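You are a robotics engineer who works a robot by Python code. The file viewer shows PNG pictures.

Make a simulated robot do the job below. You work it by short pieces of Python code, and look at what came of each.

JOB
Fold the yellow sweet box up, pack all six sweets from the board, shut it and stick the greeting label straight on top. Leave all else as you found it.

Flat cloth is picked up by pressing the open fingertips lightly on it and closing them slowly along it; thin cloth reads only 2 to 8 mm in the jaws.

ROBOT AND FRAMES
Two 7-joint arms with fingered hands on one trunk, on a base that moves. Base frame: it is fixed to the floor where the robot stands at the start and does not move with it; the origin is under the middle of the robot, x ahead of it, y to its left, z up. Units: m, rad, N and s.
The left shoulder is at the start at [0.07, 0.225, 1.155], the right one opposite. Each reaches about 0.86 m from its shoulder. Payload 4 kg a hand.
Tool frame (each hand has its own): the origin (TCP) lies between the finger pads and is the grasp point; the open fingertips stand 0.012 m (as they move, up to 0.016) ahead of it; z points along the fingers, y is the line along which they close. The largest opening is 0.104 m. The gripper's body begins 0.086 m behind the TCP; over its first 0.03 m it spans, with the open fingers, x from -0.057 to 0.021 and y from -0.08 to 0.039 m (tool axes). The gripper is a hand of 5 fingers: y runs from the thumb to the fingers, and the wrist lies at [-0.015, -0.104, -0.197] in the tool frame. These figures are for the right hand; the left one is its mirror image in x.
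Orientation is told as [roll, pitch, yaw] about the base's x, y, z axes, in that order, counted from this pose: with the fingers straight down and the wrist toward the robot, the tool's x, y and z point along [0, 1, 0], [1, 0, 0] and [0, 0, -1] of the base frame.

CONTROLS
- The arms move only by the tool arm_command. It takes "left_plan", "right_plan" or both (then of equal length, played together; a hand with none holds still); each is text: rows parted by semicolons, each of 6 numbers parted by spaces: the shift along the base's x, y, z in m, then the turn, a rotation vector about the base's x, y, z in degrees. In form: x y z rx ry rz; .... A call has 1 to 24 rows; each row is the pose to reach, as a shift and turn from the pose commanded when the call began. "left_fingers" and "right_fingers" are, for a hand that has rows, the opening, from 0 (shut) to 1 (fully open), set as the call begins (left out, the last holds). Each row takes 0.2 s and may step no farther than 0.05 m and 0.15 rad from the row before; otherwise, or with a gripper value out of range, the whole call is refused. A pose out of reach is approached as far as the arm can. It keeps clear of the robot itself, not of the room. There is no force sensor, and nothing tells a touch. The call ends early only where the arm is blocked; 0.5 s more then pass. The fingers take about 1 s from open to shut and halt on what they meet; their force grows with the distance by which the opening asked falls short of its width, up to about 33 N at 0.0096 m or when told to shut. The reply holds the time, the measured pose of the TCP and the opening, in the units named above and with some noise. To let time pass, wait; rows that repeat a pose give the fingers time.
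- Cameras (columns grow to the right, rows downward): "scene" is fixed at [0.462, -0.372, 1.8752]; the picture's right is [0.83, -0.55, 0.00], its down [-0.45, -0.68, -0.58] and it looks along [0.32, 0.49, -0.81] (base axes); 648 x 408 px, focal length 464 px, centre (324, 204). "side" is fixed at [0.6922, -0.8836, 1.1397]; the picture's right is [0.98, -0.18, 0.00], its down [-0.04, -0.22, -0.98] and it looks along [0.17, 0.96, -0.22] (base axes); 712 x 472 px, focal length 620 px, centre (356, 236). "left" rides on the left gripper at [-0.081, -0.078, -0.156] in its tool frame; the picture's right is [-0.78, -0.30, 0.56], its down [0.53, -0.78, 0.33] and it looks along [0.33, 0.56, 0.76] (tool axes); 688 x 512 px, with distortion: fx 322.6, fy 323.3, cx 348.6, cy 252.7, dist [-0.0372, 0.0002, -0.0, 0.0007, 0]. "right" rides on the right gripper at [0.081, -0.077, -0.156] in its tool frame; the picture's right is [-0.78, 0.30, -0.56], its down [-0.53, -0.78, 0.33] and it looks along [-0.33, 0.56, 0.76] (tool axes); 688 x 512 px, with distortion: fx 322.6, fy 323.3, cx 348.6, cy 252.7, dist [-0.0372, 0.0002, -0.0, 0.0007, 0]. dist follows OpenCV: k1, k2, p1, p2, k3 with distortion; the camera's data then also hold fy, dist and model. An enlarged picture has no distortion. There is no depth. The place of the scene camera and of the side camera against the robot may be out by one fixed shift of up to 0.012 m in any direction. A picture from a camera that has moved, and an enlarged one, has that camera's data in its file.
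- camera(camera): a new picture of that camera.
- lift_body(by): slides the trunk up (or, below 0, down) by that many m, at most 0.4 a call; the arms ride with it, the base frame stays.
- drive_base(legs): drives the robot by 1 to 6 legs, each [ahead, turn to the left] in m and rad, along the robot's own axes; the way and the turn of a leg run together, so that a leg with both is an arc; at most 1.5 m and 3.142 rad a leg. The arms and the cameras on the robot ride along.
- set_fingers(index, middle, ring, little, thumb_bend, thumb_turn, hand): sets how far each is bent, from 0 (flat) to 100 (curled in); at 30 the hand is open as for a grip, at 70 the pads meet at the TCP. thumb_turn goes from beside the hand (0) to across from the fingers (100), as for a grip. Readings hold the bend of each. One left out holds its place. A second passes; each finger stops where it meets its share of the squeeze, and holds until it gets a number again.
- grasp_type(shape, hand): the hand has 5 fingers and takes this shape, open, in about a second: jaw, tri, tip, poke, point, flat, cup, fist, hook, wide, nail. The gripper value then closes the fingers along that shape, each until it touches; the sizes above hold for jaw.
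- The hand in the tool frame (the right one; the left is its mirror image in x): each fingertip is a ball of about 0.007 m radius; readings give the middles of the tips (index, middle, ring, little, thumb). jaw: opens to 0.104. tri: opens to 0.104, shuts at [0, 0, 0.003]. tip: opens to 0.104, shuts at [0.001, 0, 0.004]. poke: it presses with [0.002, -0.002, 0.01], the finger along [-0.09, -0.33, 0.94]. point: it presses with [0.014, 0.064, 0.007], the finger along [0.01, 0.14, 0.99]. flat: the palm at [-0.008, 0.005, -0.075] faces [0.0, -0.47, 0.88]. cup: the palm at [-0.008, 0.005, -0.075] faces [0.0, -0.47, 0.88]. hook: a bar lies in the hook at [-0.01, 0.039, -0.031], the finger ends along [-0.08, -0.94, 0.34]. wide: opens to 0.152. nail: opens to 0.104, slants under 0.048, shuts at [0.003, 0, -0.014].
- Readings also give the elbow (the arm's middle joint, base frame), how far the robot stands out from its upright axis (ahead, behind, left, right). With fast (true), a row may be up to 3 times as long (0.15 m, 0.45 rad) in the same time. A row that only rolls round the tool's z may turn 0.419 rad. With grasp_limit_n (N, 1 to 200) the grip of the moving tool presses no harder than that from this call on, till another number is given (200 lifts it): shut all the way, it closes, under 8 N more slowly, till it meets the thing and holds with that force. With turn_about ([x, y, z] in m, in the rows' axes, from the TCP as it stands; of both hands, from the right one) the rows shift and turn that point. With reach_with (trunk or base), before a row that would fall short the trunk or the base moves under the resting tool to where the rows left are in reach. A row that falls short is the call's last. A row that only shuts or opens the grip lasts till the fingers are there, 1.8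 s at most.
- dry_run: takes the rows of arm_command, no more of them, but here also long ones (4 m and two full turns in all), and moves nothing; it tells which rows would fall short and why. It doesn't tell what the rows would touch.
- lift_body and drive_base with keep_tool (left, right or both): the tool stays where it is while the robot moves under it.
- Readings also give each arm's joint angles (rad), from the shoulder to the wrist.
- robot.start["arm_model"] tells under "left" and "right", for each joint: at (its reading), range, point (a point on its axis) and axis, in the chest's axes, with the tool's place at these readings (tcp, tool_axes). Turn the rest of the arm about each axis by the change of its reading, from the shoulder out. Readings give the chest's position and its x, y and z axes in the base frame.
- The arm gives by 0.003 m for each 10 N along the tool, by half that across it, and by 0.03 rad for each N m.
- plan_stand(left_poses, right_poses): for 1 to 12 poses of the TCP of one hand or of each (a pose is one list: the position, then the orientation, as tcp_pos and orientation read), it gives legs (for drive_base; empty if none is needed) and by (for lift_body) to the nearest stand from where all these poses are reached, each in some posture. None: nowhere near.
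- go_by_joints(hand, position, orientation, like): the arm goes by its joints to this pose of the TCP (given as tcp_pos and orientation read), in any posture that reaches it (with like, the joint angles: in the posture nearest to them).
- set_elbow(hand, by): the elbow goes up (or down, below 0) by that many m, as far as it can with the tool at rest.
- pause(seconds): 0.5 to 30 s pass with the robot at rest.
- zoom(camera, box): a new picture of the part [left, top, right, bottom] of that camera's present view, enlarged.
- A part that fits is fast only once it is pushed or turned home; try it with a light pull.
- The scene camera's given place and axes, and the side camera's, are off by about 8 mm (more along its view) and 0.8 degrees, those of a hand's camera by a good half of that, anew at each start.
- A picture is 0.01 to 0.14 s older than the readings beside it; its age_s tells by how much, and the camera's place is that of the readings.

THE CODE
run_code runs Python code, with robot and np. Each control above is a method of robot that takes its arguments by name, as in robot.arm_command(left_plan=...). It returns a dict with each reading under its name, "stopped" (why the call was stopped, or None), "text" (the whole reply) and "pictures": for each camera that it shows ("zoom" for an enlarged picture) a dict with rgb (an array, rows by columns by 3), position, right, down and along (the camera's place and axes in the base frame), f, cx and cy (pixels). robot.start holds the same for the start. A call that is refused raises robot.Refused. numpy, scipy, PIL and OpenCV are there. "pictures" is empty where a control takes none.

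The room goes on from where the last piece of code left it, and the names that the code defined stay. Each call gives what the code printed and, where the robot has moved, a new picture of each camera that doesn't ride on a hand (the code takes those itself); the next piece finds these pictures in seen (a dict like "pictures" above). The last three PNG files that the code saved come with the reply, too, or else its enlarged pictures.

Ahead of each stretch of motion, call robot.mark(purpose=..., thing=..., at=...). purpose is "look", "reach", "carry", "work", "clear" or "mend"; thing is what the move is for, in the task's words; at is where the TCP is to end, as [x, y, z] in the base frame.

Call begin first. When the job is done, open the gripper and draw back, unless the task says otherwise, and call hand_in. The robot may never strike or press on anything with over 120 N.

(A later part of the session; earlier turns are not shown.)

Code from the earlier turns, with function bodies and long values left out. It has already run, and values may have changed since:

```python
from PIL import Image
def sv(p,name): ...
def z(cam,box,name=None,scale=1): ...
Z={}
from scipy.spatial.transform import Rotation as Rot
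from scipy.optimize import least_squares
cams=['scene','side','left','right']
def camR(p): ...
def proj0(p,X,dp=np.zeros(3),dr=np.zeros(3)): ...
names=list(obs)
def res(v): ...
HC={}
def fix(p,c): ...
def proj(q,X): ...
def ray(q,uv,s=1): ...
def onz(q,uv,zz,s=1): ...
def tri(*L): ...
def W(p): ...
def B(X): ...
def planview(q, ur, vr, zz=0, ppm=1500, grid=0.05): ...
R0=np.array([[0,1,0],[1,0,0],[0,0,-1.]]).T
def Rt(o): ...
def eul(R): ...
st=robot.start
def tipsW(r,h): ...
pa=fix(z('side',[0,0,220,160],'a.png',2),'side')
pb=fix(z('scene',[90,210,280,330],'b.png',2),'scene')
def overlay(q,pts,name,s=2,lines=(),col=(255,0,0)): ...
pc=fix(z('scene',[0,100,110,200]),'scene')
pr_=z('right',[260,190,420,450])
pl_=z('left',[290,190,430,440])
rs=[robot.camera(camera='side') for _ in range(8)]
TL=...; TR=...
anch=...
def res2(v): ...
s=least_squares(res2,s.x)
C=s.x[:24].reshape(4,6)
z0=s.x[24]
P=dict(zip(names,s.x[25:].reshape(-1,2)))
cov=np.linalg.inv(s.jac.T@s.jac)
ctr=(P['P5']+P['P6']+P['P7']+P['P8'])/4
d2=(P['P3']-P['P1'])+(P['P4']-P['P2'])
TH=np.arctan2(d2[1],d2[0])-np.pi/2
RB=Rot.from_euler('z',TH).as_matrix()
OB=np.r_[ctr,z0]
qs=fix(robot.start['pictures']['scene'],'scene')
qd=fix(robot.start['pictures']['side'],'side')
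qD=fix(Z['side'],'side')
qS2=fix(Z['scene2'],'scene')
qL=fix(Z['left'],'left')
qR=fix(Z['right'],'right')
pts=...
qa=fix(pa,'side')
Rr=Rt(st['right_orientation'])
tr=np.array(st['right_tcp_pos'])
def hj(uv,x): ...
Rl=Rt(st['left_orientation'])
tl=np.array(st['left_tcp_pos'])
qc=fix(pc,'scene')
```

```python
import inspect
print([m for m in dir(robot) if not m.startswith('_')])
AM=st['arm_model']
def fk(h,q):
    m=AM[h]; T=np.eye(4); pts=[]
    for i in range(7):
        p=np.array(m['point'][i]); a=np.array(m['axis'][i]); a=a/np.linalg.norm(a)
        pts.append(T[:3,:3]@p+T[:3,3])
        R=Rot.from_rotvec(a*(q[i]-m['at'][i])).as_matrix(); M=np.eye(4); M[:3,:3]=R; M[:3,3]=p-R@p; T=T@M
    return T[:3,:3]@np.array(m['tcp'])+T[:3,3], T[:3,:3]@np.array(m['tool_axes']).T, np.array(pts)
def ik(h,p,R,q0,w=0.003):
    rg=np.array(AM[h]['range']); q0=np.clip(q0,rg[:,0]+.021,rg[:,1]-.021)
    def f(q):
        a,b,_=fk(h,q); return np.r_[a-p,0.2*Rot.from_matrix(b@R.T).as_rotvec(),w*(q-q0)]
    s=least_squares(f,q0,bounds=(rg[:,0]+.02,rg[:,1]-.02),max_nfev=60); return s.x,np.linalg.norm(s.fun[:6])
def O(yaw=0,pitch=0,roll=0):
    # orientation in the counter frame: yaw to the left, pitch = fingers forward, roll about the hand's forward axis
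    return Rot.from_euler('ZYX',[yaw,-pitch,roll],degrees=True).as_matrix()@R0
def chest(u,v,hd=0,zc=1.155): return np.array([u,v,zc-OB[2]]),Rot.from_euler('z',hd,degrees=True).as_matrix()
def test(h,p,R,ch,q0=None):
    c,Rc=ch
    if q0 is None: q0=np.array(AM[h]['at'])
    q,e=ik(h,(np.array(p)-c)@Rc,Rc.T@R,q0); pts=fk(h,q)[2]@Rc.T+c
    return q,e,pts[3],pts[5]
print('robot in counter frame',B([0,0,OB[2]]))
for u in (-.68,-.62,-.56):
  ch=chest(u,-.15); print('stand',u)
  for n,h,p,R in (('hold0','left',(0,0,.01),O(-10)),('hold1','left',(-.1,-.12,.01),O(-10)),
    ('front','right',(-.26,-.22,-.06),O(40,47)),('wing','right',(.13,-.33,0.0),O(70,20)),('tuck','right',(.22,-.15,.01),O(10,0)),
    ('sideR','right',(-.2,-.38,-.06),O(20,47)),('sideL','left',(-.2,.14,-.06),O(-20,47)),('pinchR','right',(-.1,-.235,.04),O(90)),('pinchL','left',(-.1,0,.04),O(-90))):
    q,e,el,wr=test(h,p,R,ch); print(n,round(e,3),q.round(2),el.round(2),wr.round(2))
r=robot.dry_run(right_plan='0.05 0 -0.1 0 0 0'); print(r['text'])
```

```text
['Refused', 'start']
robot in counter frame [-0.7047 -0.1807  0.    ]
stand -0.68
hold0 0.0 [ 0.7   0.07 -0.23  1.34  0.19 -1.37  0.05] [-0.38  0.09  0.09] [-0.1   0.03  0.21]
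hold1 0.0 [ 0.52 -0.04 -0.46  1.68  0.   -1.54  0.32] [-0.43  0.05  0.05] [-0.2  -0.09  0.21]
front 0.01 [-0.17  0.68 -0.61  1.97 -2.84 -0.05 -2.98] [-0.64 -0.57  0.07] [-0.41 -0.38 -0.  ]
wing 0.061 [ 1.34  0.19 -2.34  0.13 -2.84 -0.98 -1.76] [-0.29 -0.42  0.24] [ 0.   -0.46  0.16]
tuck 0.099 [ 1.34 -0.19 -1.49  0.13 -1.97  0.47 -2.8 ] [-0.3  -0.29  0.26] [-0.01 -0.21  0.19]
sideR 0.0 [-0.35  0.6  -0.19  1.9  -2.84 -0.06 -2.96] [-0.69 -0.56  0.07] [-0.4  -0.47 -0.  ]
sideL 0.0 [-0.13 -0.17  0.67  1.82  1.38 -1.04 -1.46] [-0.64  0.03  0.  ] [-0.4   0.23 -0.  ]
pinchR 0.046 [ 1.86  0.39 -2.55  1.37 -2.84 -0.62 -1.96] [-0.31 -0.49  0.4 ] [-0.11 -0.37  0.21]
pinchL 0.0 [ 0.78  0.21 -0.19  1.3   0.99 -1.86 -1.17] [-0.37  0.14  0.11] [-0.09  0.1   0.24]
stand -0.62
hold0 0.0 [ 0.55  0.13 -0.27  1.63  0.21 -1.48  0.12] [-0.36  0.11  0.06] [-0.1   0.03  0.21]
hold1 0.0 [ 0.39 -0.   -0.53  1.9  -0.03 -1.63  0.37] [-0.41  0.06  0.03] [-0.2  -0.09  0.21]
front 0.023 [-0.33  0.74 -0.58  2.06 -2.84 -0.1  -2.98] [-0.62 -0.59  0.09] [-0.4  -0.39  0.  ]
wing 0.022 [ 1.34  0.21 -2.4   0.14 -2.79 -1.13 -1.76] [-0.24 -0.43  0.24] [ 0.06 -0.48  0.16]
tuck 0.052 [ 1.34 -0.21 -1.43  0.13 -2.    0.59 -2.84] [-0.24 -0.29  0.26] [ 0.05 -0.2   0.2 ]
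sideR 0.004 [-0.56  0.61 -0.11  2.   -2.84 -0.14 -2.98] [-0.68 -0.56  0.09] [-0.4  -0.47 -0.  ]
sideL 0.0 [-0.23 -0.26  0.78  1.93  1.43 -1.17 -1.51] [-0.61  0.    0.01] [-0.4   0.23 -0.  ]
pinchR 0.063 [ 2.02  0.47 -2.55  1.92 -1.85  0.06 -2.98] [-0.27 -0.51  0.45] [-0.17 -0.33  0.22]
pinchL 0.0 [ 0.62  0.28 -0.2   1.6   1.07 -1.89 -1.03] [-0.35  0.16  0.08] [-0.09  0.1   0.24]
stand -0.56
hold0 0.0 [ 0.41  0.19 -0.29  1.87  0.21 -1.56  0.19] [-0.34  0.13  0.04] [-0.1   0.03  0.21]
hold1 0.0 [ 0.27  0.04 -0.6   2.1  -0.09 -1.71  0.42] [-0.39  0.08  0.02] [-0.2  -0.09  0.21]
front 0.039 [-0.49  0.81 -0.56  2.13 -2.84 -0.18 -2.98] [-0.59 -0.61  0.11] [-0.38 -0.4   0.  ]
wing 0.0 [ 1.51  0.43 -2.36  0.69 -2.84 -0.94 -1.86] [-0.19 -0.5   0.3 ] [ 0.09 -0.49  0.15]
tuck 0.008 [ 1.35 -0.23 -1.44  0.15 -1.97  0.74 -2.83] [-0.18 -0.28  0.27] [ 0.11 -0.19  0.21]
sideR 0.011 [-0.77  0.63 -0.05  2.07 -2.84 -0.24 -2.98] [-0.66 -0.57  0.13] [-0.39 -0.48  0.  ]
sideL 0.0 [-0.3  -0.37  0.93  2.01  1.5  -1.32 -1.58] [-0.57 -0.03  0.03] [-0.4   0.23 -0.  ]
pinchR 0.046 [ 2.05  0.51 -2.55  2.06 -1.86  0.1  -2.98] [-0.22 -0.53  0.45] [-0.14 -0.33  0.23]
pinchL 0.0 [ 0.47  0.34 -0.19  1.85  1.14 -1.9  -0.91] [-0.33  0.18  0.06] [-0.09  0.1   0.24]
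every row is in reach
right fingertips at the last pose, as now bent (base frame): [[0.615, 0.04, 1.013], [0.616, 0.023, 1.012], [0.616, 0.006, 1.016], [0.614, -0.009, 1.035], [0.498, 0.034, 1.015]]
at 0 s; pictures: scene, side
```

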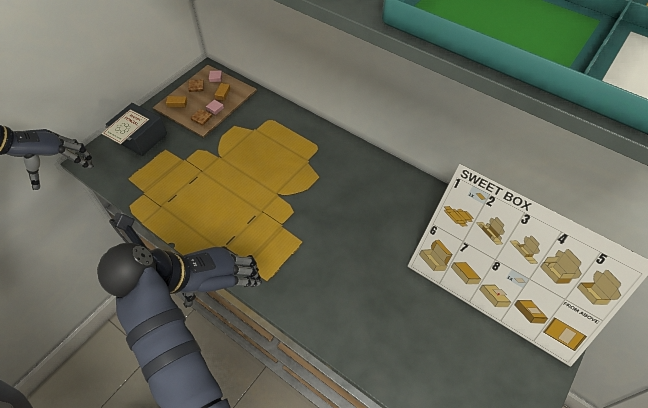

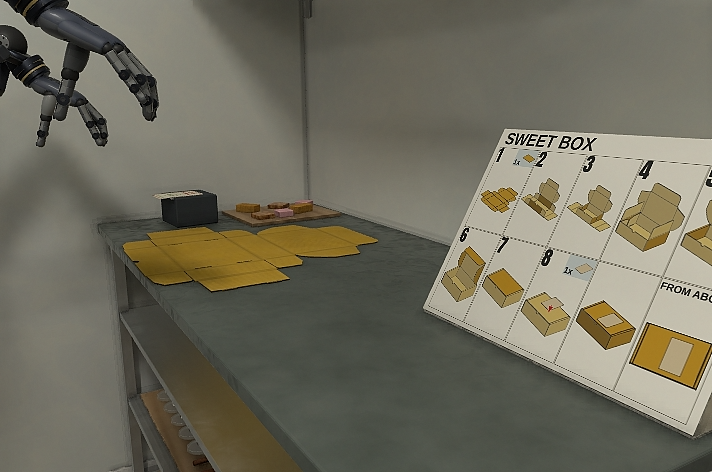

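```python
LAST={}
def rd(r,show=True):
    global LAST
    if 'right_tcp_pos' in r: LAST=r
    if show:
        print('t',r.get('clock'),'stopped:',r.get('stopped'),'chest',B(r['chest position']).round(3))
        for h in ('left','right'):
            Rm=RB.T@Rt(r[h+'_orientation']); y,p,ro=Rot.from_matrix(Rm@R0.T).as_euler('ZYX',degrees=True)
            print(' ',h,B(r[h+'_tcp_pos']).round(4),'ypr',np.round([y,-p,ro],1),'w',r[h+'_gripper_width'],'q',np.round(r[h+'_joint angles'],2),'el',B(r[h+'_elbow']).round(2))
    return r
robot.mark(purpose='reach',thing='yellow sweet box',at=W([-.02,.04,.01]).round(3).tolist())
r=rd(robot.drive_base(legs=[[0.107,float(TH)-0.003]])); print(r['text'])
```

```text
t 2.0 stopped: None chest [-0.598 -0.2    0.332]
  left [-0.2634  0.3096  0.2259] ypr [-0.3 -0.   0. ] w 0.1036 q [-0.18  1.    1.08  2.1   1.32 -1.89  0.02] el [-0.54  0.31  0.17]
  right [-0.0923 -0.1679  0.2928] ypr [-0.2  0.1  0. ] w 0.1039 q [ 1.84  0.24 -1.37  1.74 -1.92  1.73 -1.7 ] el [-0.22 -0.49  0.42]
clock: 2.0
left_tcp_pos: [0.2529, 0.6092, 1.0495]
left_orientation: [0.0, 0.0, 0.335]
left_gripper_width: 0.1036
left_shape: jaw
left_bend: [30.0, 30.0, 30.0, 30.0, 30.0, 97.0]
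left_fingertips: [[-0.0062, 0.0573, 0.003], [0.0116, 0.0589, 0.0036], [0.028, 0.0596, 0.0004], [0.0424, 0.0571, -0.0199], [-0.0002, -0.0592, 0.0025]]
left_joint angles: [-0.183, 1.005, 1.079, 2.101, 1.323, -1.894, 0.023]
left_elbow: [-0.0112, 0.5203, 0.9937]
right_tcp_pos: [0.5732, 0.216, 1.1164]
right_orientation: [0.0, -0.002, 0.336]
right_gripper_width: 0.1039
right_shape: jaw
right_bend: [30.0, 30.0, 30.0, 30.0, 30.0, 97.0]
right_fingertips: [[0.0056, 0.0578, 0.003], [-0.0107, 0.0582, 0.0043], [-0.0281, 0.059, 0.0001], [-0.0426, 0.0567, -0.0187], [0.0003, -0.0593, 0.0015]]
right_joint angles: [1.838, 0.237, -1.37, 1.745, -1.918, 1.733, -1.698]
right_elbow: [0.5604, -0.1273, 1.2449]
trunk travel left (down, up): [-0.65, 0.29]
robot x, y, heading: [0.1088, 0.0183, 0.337]
stands out: [0.583, 0.27, 0.585, 0.343]
chest position: [0.1069, 0.0173, 1.1555]
chest axes: [[0.9443, 0.3292, 0.0003], [-0.3292, 0.9443, 0.0001], [-0.0002, -0.0002, 1.0]]
at 2 s; pictures: scene, side
```

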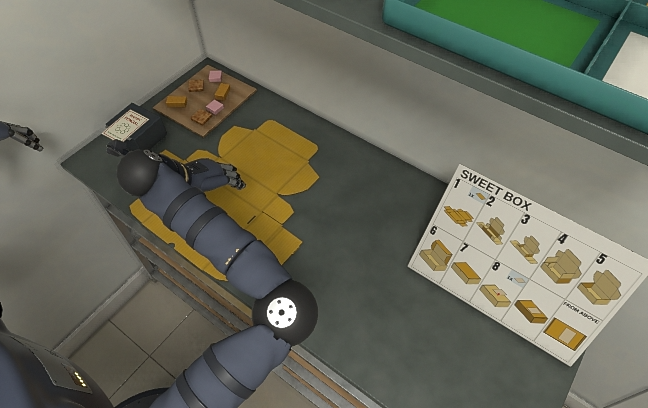

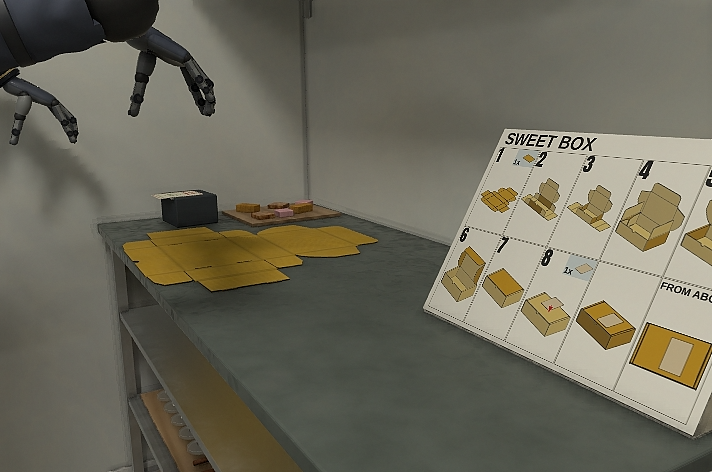

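```python
def chnow():
    return B(LAST['chest position']), RB.T@np.array(LAST['chest axes']).T
ch=chnow(); print(ch)
qn=np.array([0.4,0.3,0.2,1.6,0,-1.3,0])
for n,p,R in (('pre',(-.02,-.42,.14),O(55,10)),('wing',(.085,-.39,.0),O(70,12)),('wingup',(-.07,-.39,.15),O(90,12)),('back',(-.03,-.34,.05),O(100,12)),('ear',(-.02,-.33,.04),O(120,5)),('front',(-.32,-.27,-.02),O(50,15)),('side',(-.26,-.40,-.02),O(30,15)),('pinch',(-.115,-.255,.04),O(90))):
    q,e,el,wr=test('right',p,R,ch,qn); print(n,round(e,3),q.round(2),el.round(2),wr.round(2))
q1,e,_,_=test('right',(-.02,-.42,.14),O(55,10),ch,qn); q0=np.array(LAST['right_joint angles'])
for t in np.linspace(0,1,11):
    p,R,pts=fk('right',q0+(q1-q0)*t); print((ch[1]@p+ch[0]).round(2),(ch[1]@pts[5]+ch[0]).round(2))
```

```text
(array([-0.5981, -0.2   ,  0.3319]), array([[ 1.    ,  0.004 , -0.0003],
       [-0.004 ,  1.    , -0.0001],
       [ 0.0003,  0.0001,  1.    ]]))
pre 0.0 [ 0.7   0.23  0.13  1.68  0.89 -1.86 -0.68] [-0.31 -0.5   0.1 ] [-0.09 -0.54  0.32]
wing 0.0 [ 0.94  0.09  0.25  0.75  0.69 -1.56 -1.41] [-0.25 -0.46  0.15] [ 0.05 -0.53  0.17]
wingup 0.0 [ 0.78  0.36 -0.06  1.55  1.37 -1.99 -0.94] [-0.3  -0.54  0.13] [-0.06 -0.53  0.32]
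back 0.0 [ 0.79  0.12 -0.02  1.19  1.05 -1.99 -1.38] [-0.28 -0.47  0.12] [ 0.01 -0.48  0.22]
ear 0.0 [ 0.98  0.17 -0.37  0.92  1.17 -1.99 -1.65] [-0.25 -0.48  0.17] [ 0.05 -0.43  0.23]
front 0.014 [-0.42  0.58 -0.42  2.49  0.49 -0.93 -0.2 ] [-0.63 -0.6   0.07] [-0.4  -0.4   0.13]
side 0.0 [-0.58  0.41  0.12  2.48  0.67 -1.   -0.3 ] [-0.68 -0.56  0.07] [-0.38 -0.49  0.14]
pinch 0.0 [ 0.54  0.05 -0.26  1.74  0.87 -1.92 -0.91] [-0.34 -0.44  0.06] [-0.1  -0.36  0.24]
[-0.09 -0.17  0.29] [-0.2  -0.18  0.49]
[-0.16 -0.07  0.32] [-0.19 -0.2   0.5 ]
[-0.22 -0.02  0.41] [-0.18 -0.22  0.5 ]
[-0.22 -0.03  0.54] [-0.16 -0.24  0.5 ]
[-0.16 -0.11  0.65] [-0.14 -0.27  0.5 ]
[-0.05 -0.22  0.68] [-0.12 -0.31  0.49]
[ 0.06 -0.33  0.62] [-0.1  -0.35  0.47]
[ 0.13 -0.4   0.49] [-0.09 -0.4   0.44]
[ 0.13 -0.43  0.34] [-0.08 -0.44  0.4 ]
[ 0.08 -0.43  0.22] [-0.08 -0.49  0.36]
[-0.02 -0.42  0.14] [-0.09 -0.54  0.32]
at 2 s; pictures: none, as the robot has not moved
```

```python
p1=np.array([-.05,-.43,.13]); R1=O(45,15)
q1,e,_,_=test('right',p1,R1,ch,qn); print(q1,e)
robot.mark(purpose='reach',thing='lid of the sweet box',at=W(p1).round(3).tolist())
try:
    r=rd(robot.go_by_joints(hand='right',position=W(p1).tolist(),orientation=eul(RB@R1).tolist(),like=q1.round(3).tolist()))
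    print(r['text'][:300])
except robot.Refused as ex: print('refused',ex)
```

```text
[ 0.5141  0.2809  0.1725  1.9071  0.9132 -1.7327 -0.5239] 5.79219569735782e-05
t 6.8 stopped: None chest [-0.6   -0.199  0.332]
  left [-0.2633  0.3098  0.2256] ypr [-0.3 -0.   0. ] w 0.1036 q [-0.18  1.    1.08  2.1   1.32 -1.89  0.02] el [-0.55  0.31  0.17]
  right [-0.0504 -0.4305  0.13  ] ypr [44.9 15.1  0.2] w 0.1042 q [ 0.62  0.95 -0.44  1.9   1.36 -1.08 -0.23] el [-0.4  -0.69  0.18]
clock: 6.8
left_tcp_pos: [0.2529, 0.6095, 1.0492]
left_orientation: [0.0, 0.0, 0.335]
left_gripper_width: 0.1036
left_shape: jaw
left_bend: [30.0, 30.0, 30.0, 30.0, 30.0, 97.0]
left_fingertips: [[-0.0062, 0.0573, 0.003], [0.0116, 0.0589, 0.0036], [0.028, 0.0596, 0.0004], [0.0424, 0.0571, -0.0199], [
at 7 s; pictures: scene, side
```

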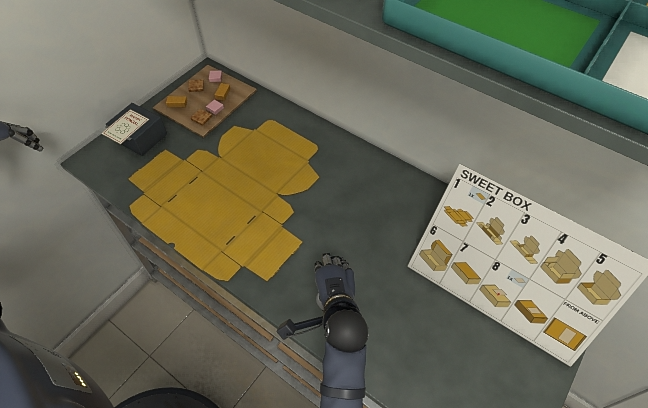

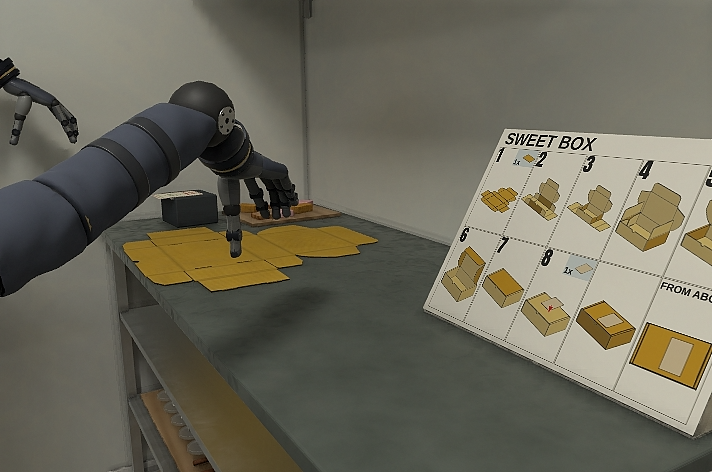

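```python
from scipy.spatial.transform import Slerp
CMD={}
def meas(h,r=None):
    r=r or LAST; return B(r[h+'_tcp_pos']), RB.T@Rt(r[h+'_orientation'])
def sync(h): CMD[h]=meas(h)
CMD['right']=(p1.copy(),R1.copy()); sync('left')
def ang(Ra,Rb): return np.linalg.norm(Rot.from_matrix(Rb@Ra.T).as_rotvec())
def lerp(A,Bq,t):
    return A[0]+(Bq[0]-A[0])*t, Rot.from_rotvec(Rot.from_matrix(Bq[1]@A[1].T).as_rotvec()*t).as_matrix()@A[1]
def path(start,wps,ds=0.04,da=0.13):
    # wps: (p,R[,ds]); rows along straight pieces
    out=[];A=start
    for w in wps:
        Bq=(np.array(w[0],float),A[1] if w[1] is None else w[1]); d=w[2] if len(w)>2 else ds
        n=max(1,int(np.ceil(max(np.linalg.norm(Bq[0]-A[0])/d,ang(A[1],Bq[1])/da)-1e-6)))
        out+=[lerp(A,Bq,(i+1)/n) for i in range(n)]; A=Bq
    return out
def rows(h,L):
    p0,Rr=CMD[h]
    return '; '.join(' '.join('%.5f'%x for x in np.r_[RB@(p-p0),np.degrees(RB@Rot.from_matrix(R@Rr.T).as_rotvec())]) for p,R in L)
def play(left=None,right=None,lf=None,rf=None,show=True,**kw):
    n=max(len(left or []),len(right or [])); S={}
    for h,L in (('left',left),('right',right)):
        if L: S[h]=list(L)+[L[-1]]*(n-len(L))
    k=int(np.ceil(n/24)); sz=int(np.ceil(n/k))
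    for i in range(0,n,sz):
        a={h+'_plan':rows(h,L[i:i+sz]) for h,L in S.items()}
        if i==0:
            if lf is not None: a['left_fingers']=lf
            if rf is not None: a['right_fingers']=rf
        r=robot.arm_command(**a,**kw)
        for h,L in S.items(): CMD[h]=L[i:i+sz][-1]
        rd(r,False)
        first=r['text'].split('clock:')[0].strip()
        if first: print('TEXT:',first)
        if r['stopped']:
            print('STOPPED',r['stopped']); break
    if show:
        rd(r)
        for h in S:
            m=meas(h); print('  err',h,(m[0]-CMD[h][0]).round(4),np.degrees(Rot.from_matrix(m[1]@CMD[h][1].T).as_rotvec()).round(1))
    return r
def go(h,wps,f=None,ds=0.04,**kw):
    L=path(CMD[h],wps,ds)
    return play(left=L,lf=f,**kw) if h=='left' else play(right=L,rf=f,**kw)
def dry(h,L):
    idx=np.unique(np.linspace(0,len(L)-1,min(24,len(L))).round().astype(int))
    t=robot.dry_run(**{h+'_plan':rows(h,[L[i] for i in idx])})['text']; print('dry',h,len(L),t.split(h+' fingertips')[0].strip())
def mark(pu,th,p): robot.mark(purpose=pu,thing=th,at=W(p).round(3).tolist())
def tips(h,r=None): return B(tipsW(r or LAST,h))
def ft(h): print(h,LAST[h+'_shape'],LAST[h+'_bend'],LAST[h+'_fingertips'])
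mark('reach','base of the sweet box',[-.02,.04,.01])
rd(robot.grasp_type(shape='tip',hand='left'),False); rd(robot.grasp_type(shape='flat',hand='right'),False)
ft('left');ft('right')
L=path(CMD['left'],[((-.06,.08,.09),O(-10)),((-.02,.035,.025),O(-10),.03)])
dry('left',L)
r=play(left=L,lf=0.85); ft('left'); print(tips('left'))
z('side',[100,60,400,300],'a.png',1.5)
z('scene',[230,230,400,380],'b.png',1.5)
Image.fromarray(robot.camera(camera='right')['pictures']['right']['rgb']).resize((1032,768)).save('c.png')
```

```text
left tip [30.0, 93.0, 95.0, 96.0, 30.0, 97.0] [[0.0006, 0.0585, 0.0024], [0.0095, -0.0035, -0.047], [0.026, -0.0078, -0.0556], [0.0362, -0.0078, -0.0615], [-0.0001, -0.0601, 0.0017]]
right flat [0.0, 4.0, 6.0, 7.0, 32.0, 9.0] [[0.011, 0.0949, -0.0229], [-0.0112, 0.101, -0.014], [-0.0317, 0.0904, -0.0176], [-0.0526, 0.0705, -0.03], [0.047, 0.053, -0.0451]]
dry left 12 every row is in reach
t 11.6 stopped: None chest [-0.599 -0.199  0.331]
  left [-0.019   0.0366  0.0229] ypr [-9.7 -0.2  0.1] w 0.0909 q [ 0.62  0.72 -0.59  1.82  0.66 -1.33  0.47] el [-0.37  0.23  0.13]
  right [-0.0499 -0.4305  0.1299] ypr [44.9 15.1  0.2] w 0.0959 q [ 0.62  0.95 -0.44  1.9   1.36 -1.08 -0.23] el [-0.4  -0.69  0.18]
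  err left [ 0.001   0.0016 -0.0021] [0.2 0.2 0.3]
left tip [35.0, 93.0, 95.0, 96.0, 35.0, 98.0] [[-0.0012, 0.0507, 0.0041], [0.0095, -0.0035, -0.047], [0.026, -0.0078, -0.0556], [0.0362, -0.0078, -0.0615], [0.0005, -0.0518, 0.0037]]
[[ 0.0308  0.0269  0.0186]
 [-0.0207  0.0464  0.0699]
 [-0.0221  0.0634  0.0786]
 [-0.0204  0.0734  0.0845]
 [-0.07    0.0458  0.0194]]
at 12 s; pictures: scene, side, a.png, b.png, c.png
```

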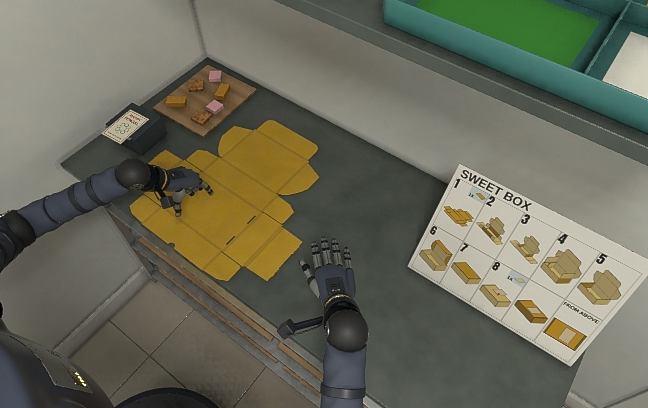

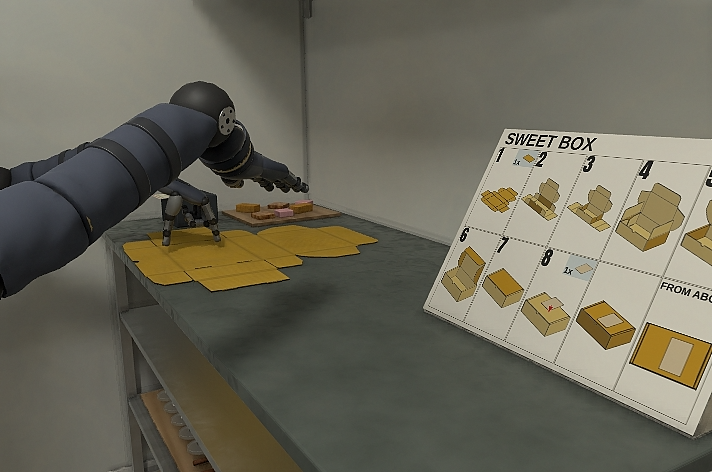

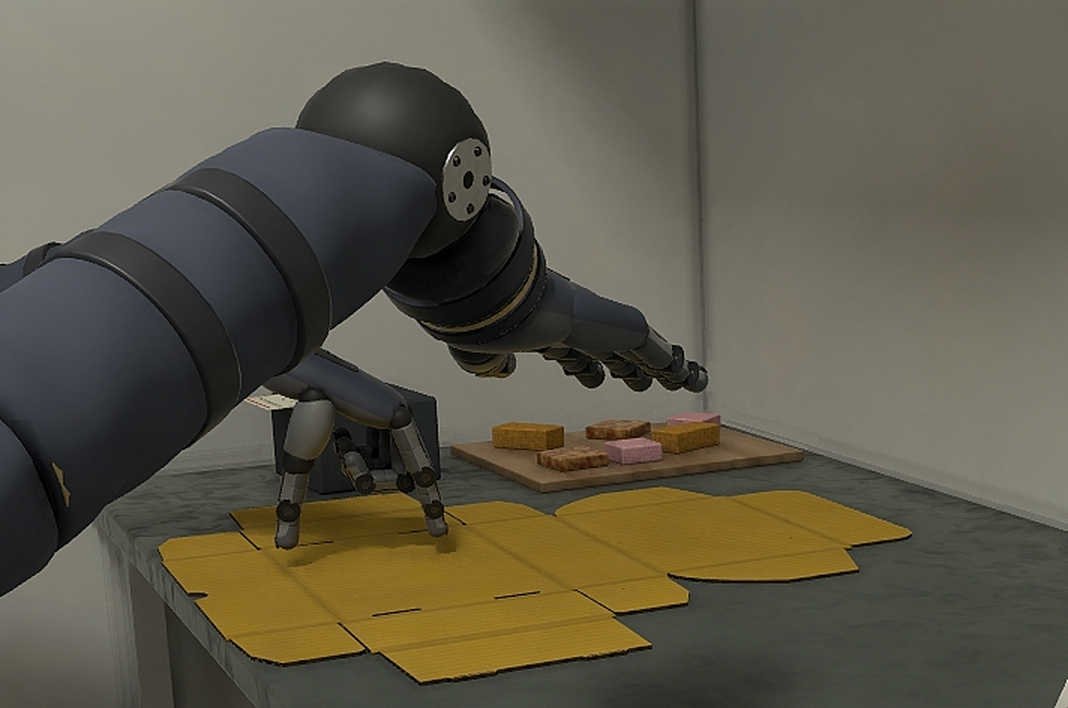

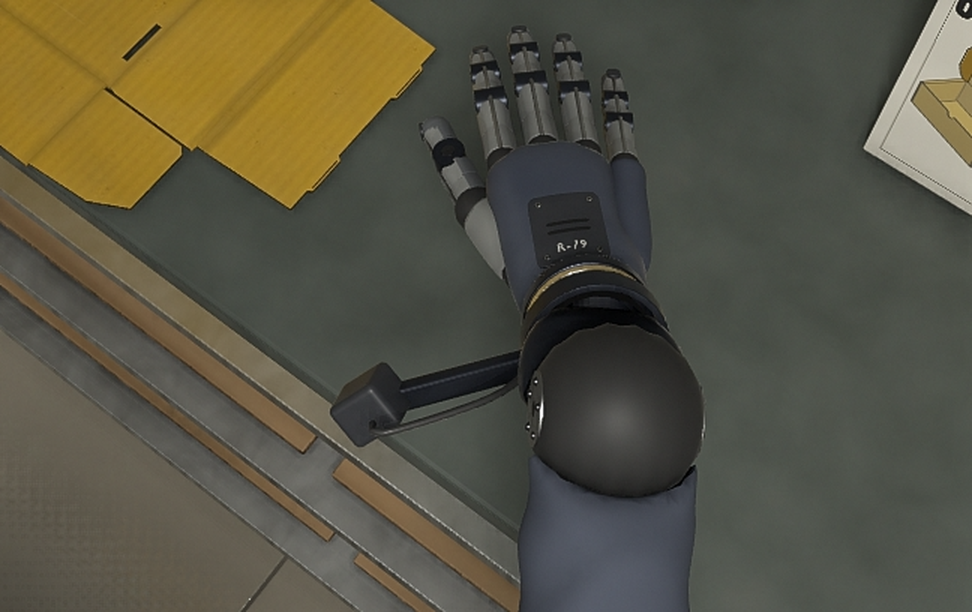

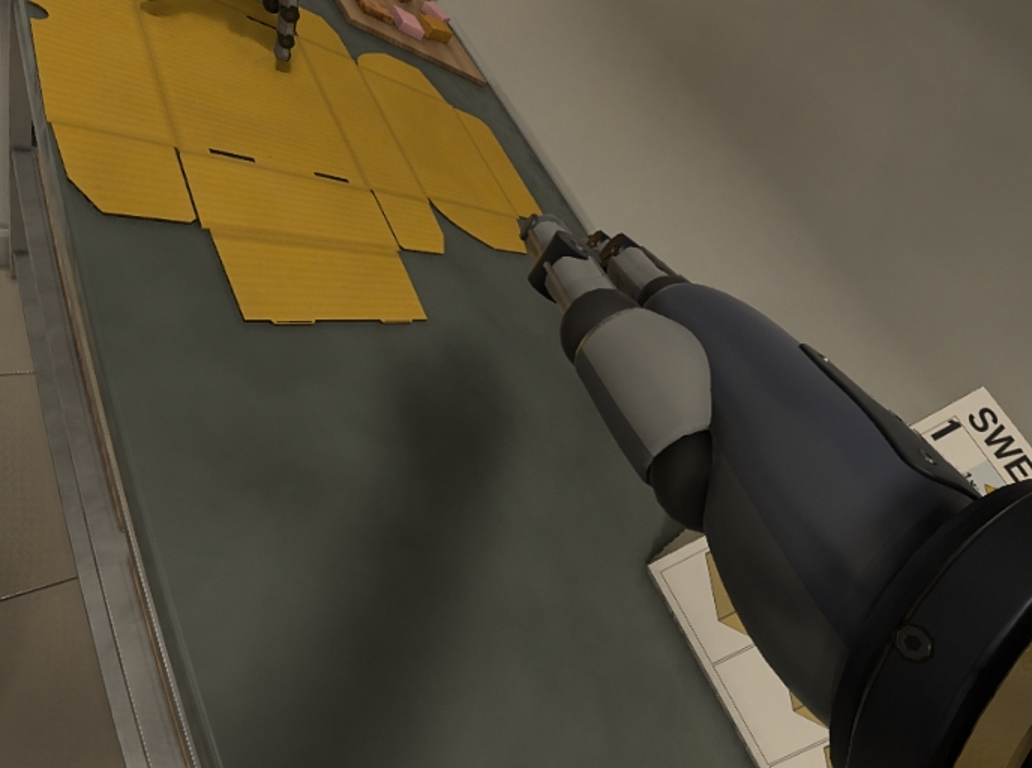

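```python
mark('reach','base of the sweet box',[-.017,.035,.009])
r=go('left',[((-.018,.035,.0105),O(-10),.008)]); ft('left'); print(tips('left')[[0,4]])
z('side',[150,215,240,260],'a.png',1.5)
```

```text
t 12.4 stopped: None chest [-0.599 -0.199  0.331]
  left [-0.0186  0.0356  0.0108] ypr [-10.2  -0.    0.2] w 0.0909 q [ 0.6   0.72 -0.6   1.8   0.65 -1.29  0.45] el [-0.37  0.23  0.13]
  right [-0.05   -0.4305  0.1299] ypr [44.9 15.1  0.2] w 0.0959 q [ 0.62  0.95 -0.44  1.9   1.36 -1.08 -0.23] el [-0.4  -0.69  0.18]
  err left [-0.0006  0.0006  0.0003] [ 0.2 -0.  -0.2]
left tip [35.0, 93.0, 95.0, 96.0, 35.0, 98.0] [[-0.0012, 0.0507, 0.0041], [0.0095, -0.0035, -0.047], [0.026, -0.0078, -0.0556], [0.0362, -0.0078, -0.0615], [0.0005, -0.0518, 0.0037]]
[[ 0.0311  0.0255  0.0067]
 [-0.0695  0.0453  0.0071]]
at 12 s; pictures: scene, side, a.png
```

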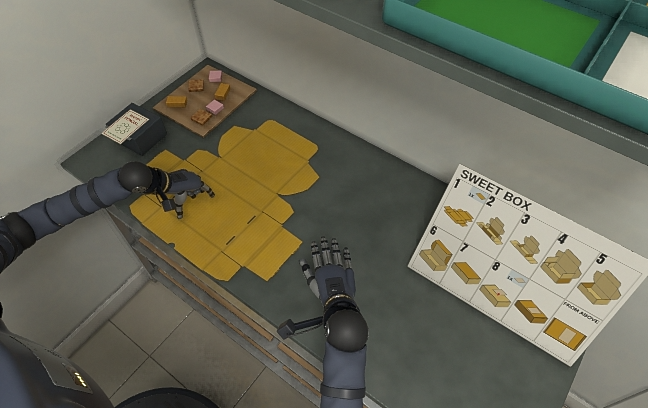

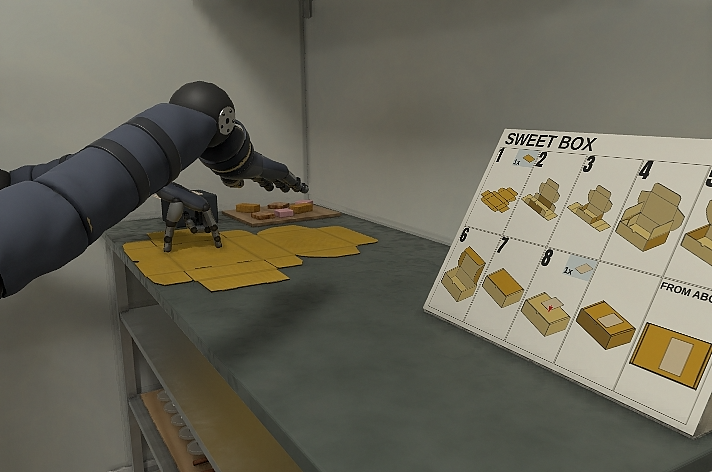

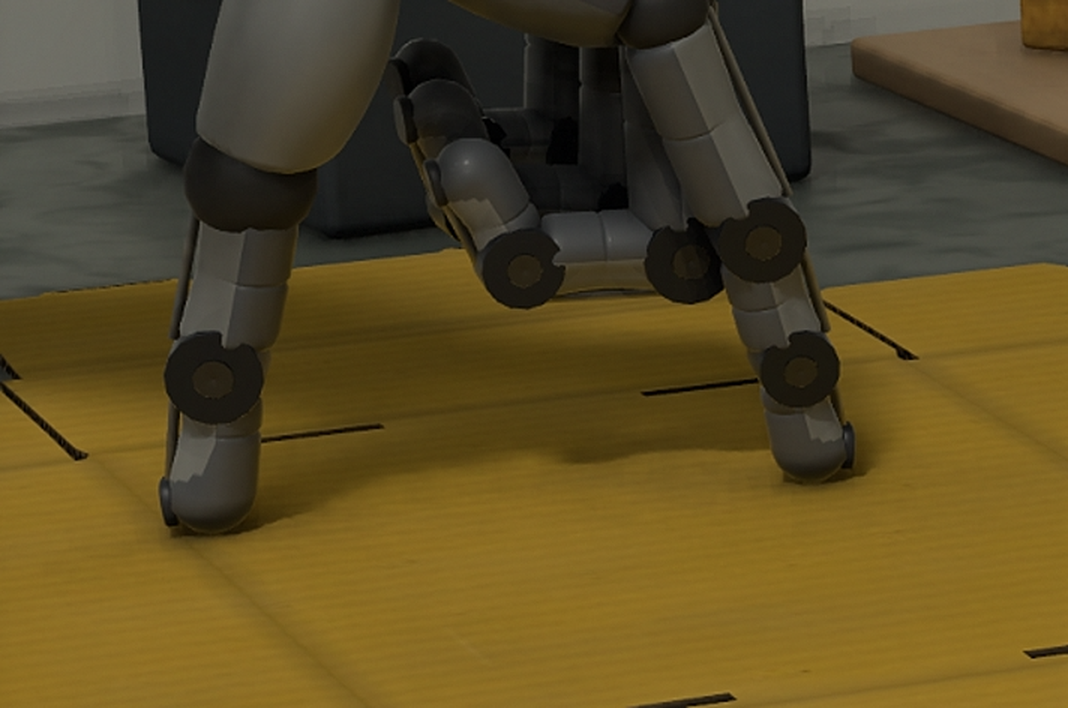

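```python
mark('carry','yellow sweet box',[-.133,-.105,.008])
r=go('left',[((-.018,.035,.008),None),((-.133,-.105,.008),None,.016)]); ft('left'); print(tips('left')[[0,4]])
def snap(c,box=None):
    return fix(robot.zoom(camera=c,box=box)['pictures']['zoom'] if box is not None else robot.camera(camera=c)['pictures'][c],c)
def boxaround(c,pts,m=10):
    q=qs if c=='scene' else qd if c=='side' else snap(c)
    uv=proj(q,W(pts)); H,Wd=q['rgb'].shape[:2]
    lo=np.maximum(uv.min(0)-m,0); hi=np.minimum(uv.max(0)+m,[Wd,H]); return [int(lo[0]),int(lo[1]),int(hi[0]),int(hi[1])]
q=snap('scene',[120,130,370,350])
planview(q,(-.3,.3),(-.45,.17),0,1600).save('a.png')
```

```text
t 15.5 stopped: None chest [-0.599 -0.199  0.331]
  left [-0.1315 -0.1046  0.0094] ypr [-10.2   0.1   0.3] w 0.0874 q [ 0.5   0.51 -0.8   2.17  0.3  -1.61  0.78] el [-0.37  0.17  0.08]
  right [-0.0501 -0.4307  0.1299] ypr [44.9 15.1  0.2] w 0.0959 q [ 0.62  0.95 -0.44  1.9   1.36 -1.08 -0.23] el [-0.4  -0.69  0.18]
  err left [0.0015 0.0004 0.0014] [ 0.3 -0.1 -0.2]
left tip [36.0, 93.0, 95.0, 96.0, 36.0, 98.0] [[0.0, 0.0516, 0.0041], [0.0095, -0.0035, -0.047], [0.0248, -0.0071, -0.0556], [0.0363, -0.0088, -0.0624], [0.0005, -0.0518, 0.0037]]
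[[-0.0807 -0.1137  0.0053]
 [-0.1824 -0.0949  0.0056]]
at 16 s; pictures: scene, side, a.png
```

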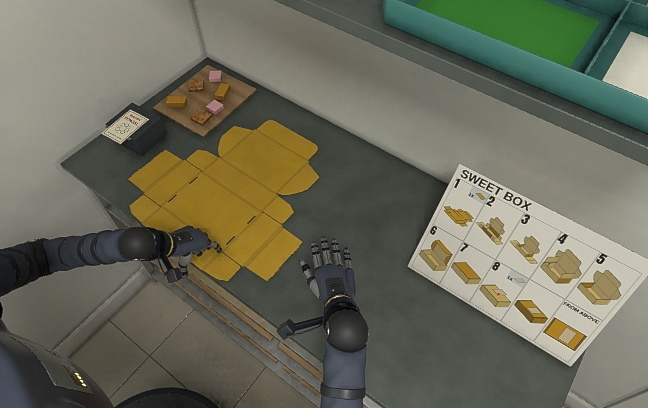

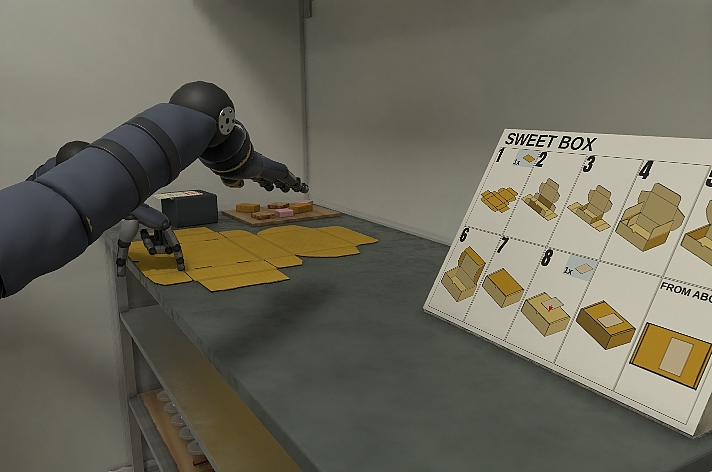

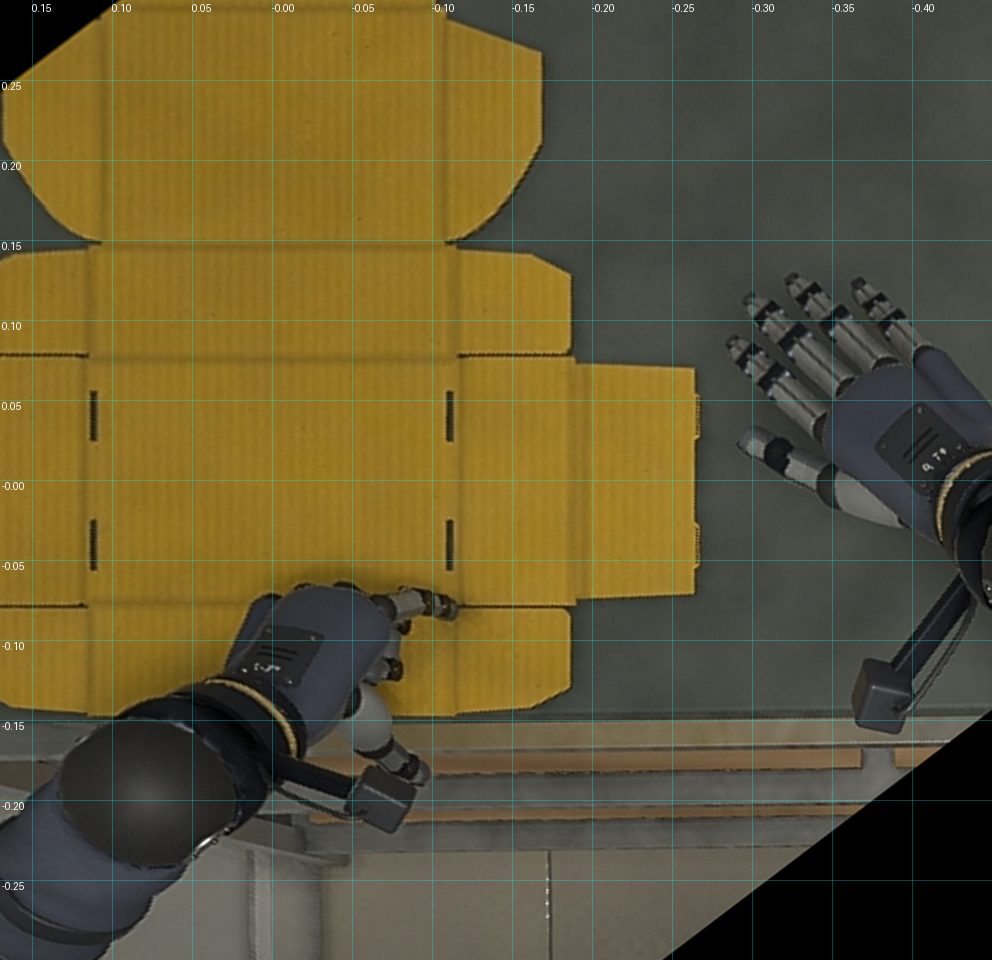

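```python
q=snap('side',[140,240,220,290]); overlay(q,tipsW(LAST,'left'),'a.png',1.5)
q2=snap('left',[300,170,420,270]); overlay(q2,tipsW(LAST,'left'),'b.png',1.5)
q3=snap('left'); planview(q3,(-.2,.15),(-.3,.1),0,2400).save('c.png')
print(LAST['text'])
```

```text
clock: 15.5
left_tcp_pos: [0.5151, 0.2626, 0.833]
left_orientation: [0.005, -0.001, 0.162]
left_gripper_width: 0.0874
left_shape: tip
left_bend: [36.0, 93.0, 95.0, 96.0, 36.0, 98.0]
left_fingertips: [[0.0, 0.0516, 0.0041], [0.0095, -0.0035, -0.047], [0.0248, -0.0071, -0.0556], [0.0363, -0.0088, -0.0624], [0.0005, -0.0518, 0.0037]]
left_joint angles: [0.497, 0.506, -0.798, 2.166, 0.298, -1.609, 0.785]
left_elbow: [0.1939, 0.443, 0.9019]
right_tcp_pos: [0.7005, -0.0178, 0.9535]
right_orientation: [0.004, -0.263, 1.123]
right_gripper_width: 0.0959
right_shape: flat
right_bend: [0.0, 0.0, 0.0, 2.0, 71.0, 0.0]
right_fingertips: [[0.011, 0.0967, -0.0252], [-0.01, 0.1061, -0.0195], [-0.0333, 0.0981, -0.024], [-0.0549, 0.0737, -0.0328], [0.0405, 0.0574, -0.0472]]
right_joint angles: [0.621, 0.948, -0.435, 1.902, 1.356, -1.084, -0.227]
right_elbow: [0.4571, -0.3763, 1.0033]
left joints allow a turn about the tool's z of: [4.014, -0.873]
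trunk travel left (down, up): [-0.65, 0.29]
robot x, y, heading: [0.1088, 0.0183, 0.337]
stands out: [0.647, 0.27, 0.449, 0.569]
chest position: [0.1057, 0.0174, 1.1547]
chest axes: [[0.9442, 0.3294, -0.0001], [-0.3294, 0.9442, 0.0003], [0.0002, -0.0003, 1.0]]
at 16 s; pictures: a.png, b.png, c.png
```

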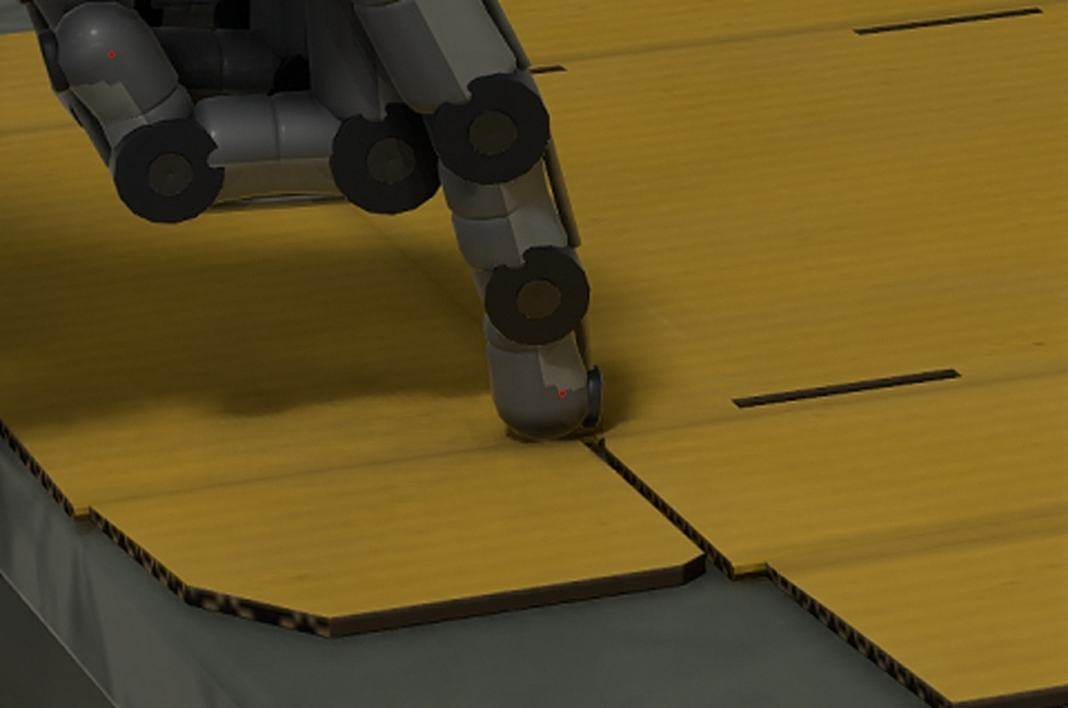

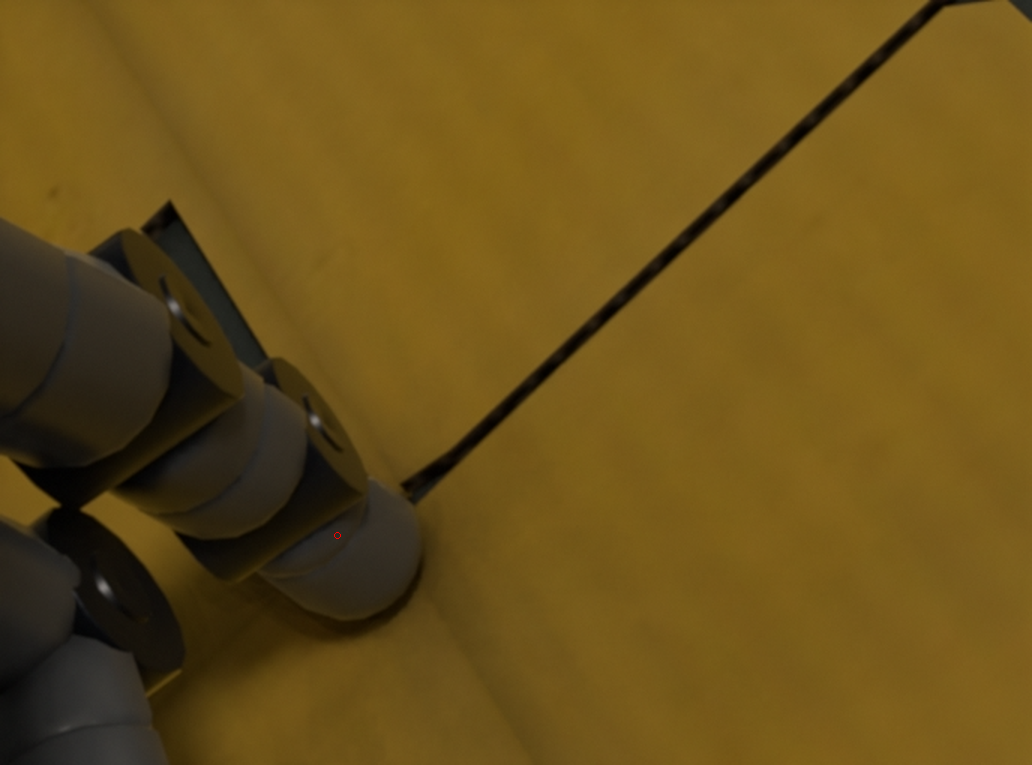

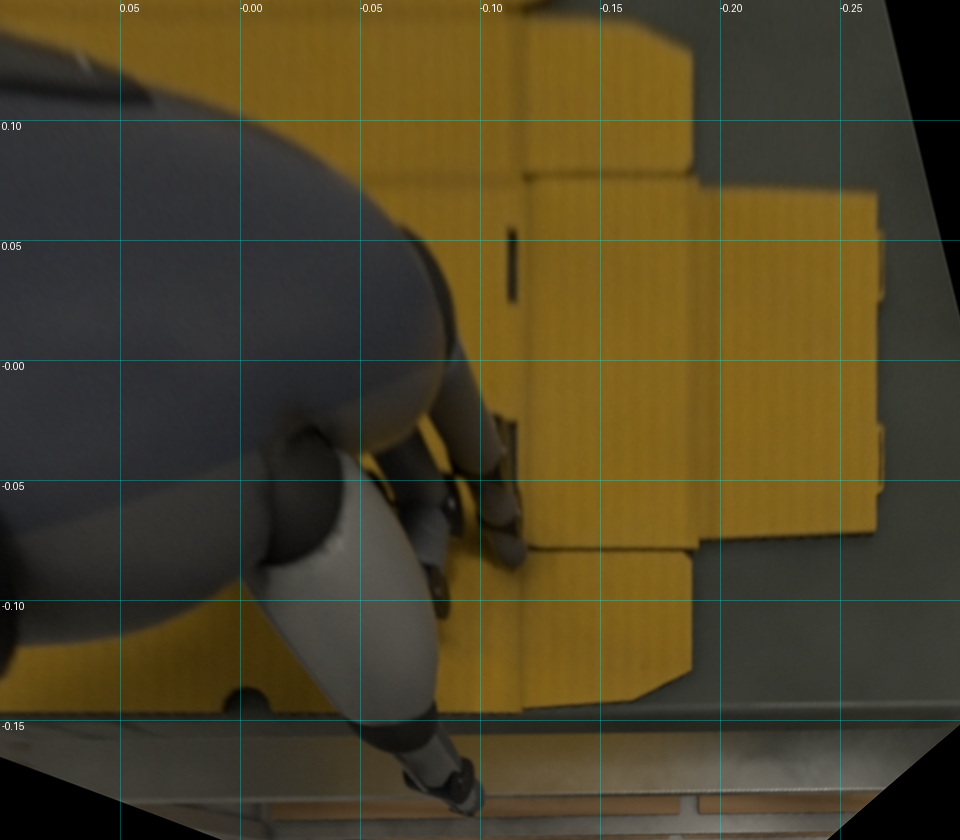

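```python
mark('mend','yellow sweet box',[-.017,.035,.004])
r=go('left',[((-.125,-.095,.022),None),((-.025,.025,.022),None),((-.017,.035,.014),None),((-.017,.035,.004),None,.005)]); ft('left'); print(tips('left')[[0,4]])
z('side',[150,215,240,260],'a.png',1.5)
```

```text
t 17.6 stopped: None chest [-0.599 -0.199  0.331]
  left [-0.0152  0.0357  0.0096] ypr [-10.2   0.2   0.2] w 0.0885 q [ 0.59  0.7  -0.58  1.78  0.64 -1.28  0.44] el [-0.37  0.23  0.13]
  right [-0.0507 -0.4308  0.1303] ypr [44.9 15.1  0.1] w 0.0959 q [ 0.62  0.95 -0.44  1.9   1.36 -1.08 -0.23] el [-0.4  -0.69  0.18]
  err left [0.0018 0.0007 0.0056] [ 0.1 -0.3 -0.2]
left tip [36.0, 93.0, 95.0, 96.0, 36.0, 98.0] [[0.0, 0.0516, 0.0041], [0.0095, -0.0035, -0.047], [0.0248, -0.0071, -0.0556], [0.0363, -0.0088, -0.0624], [0.0005, -0.0518, 0.0037]]
[[ 0.0356  0.0266  0.0057]
 [-0.0661  0.0453  0.0057]]
at 18 s; pictures: scene, side, a.png
```

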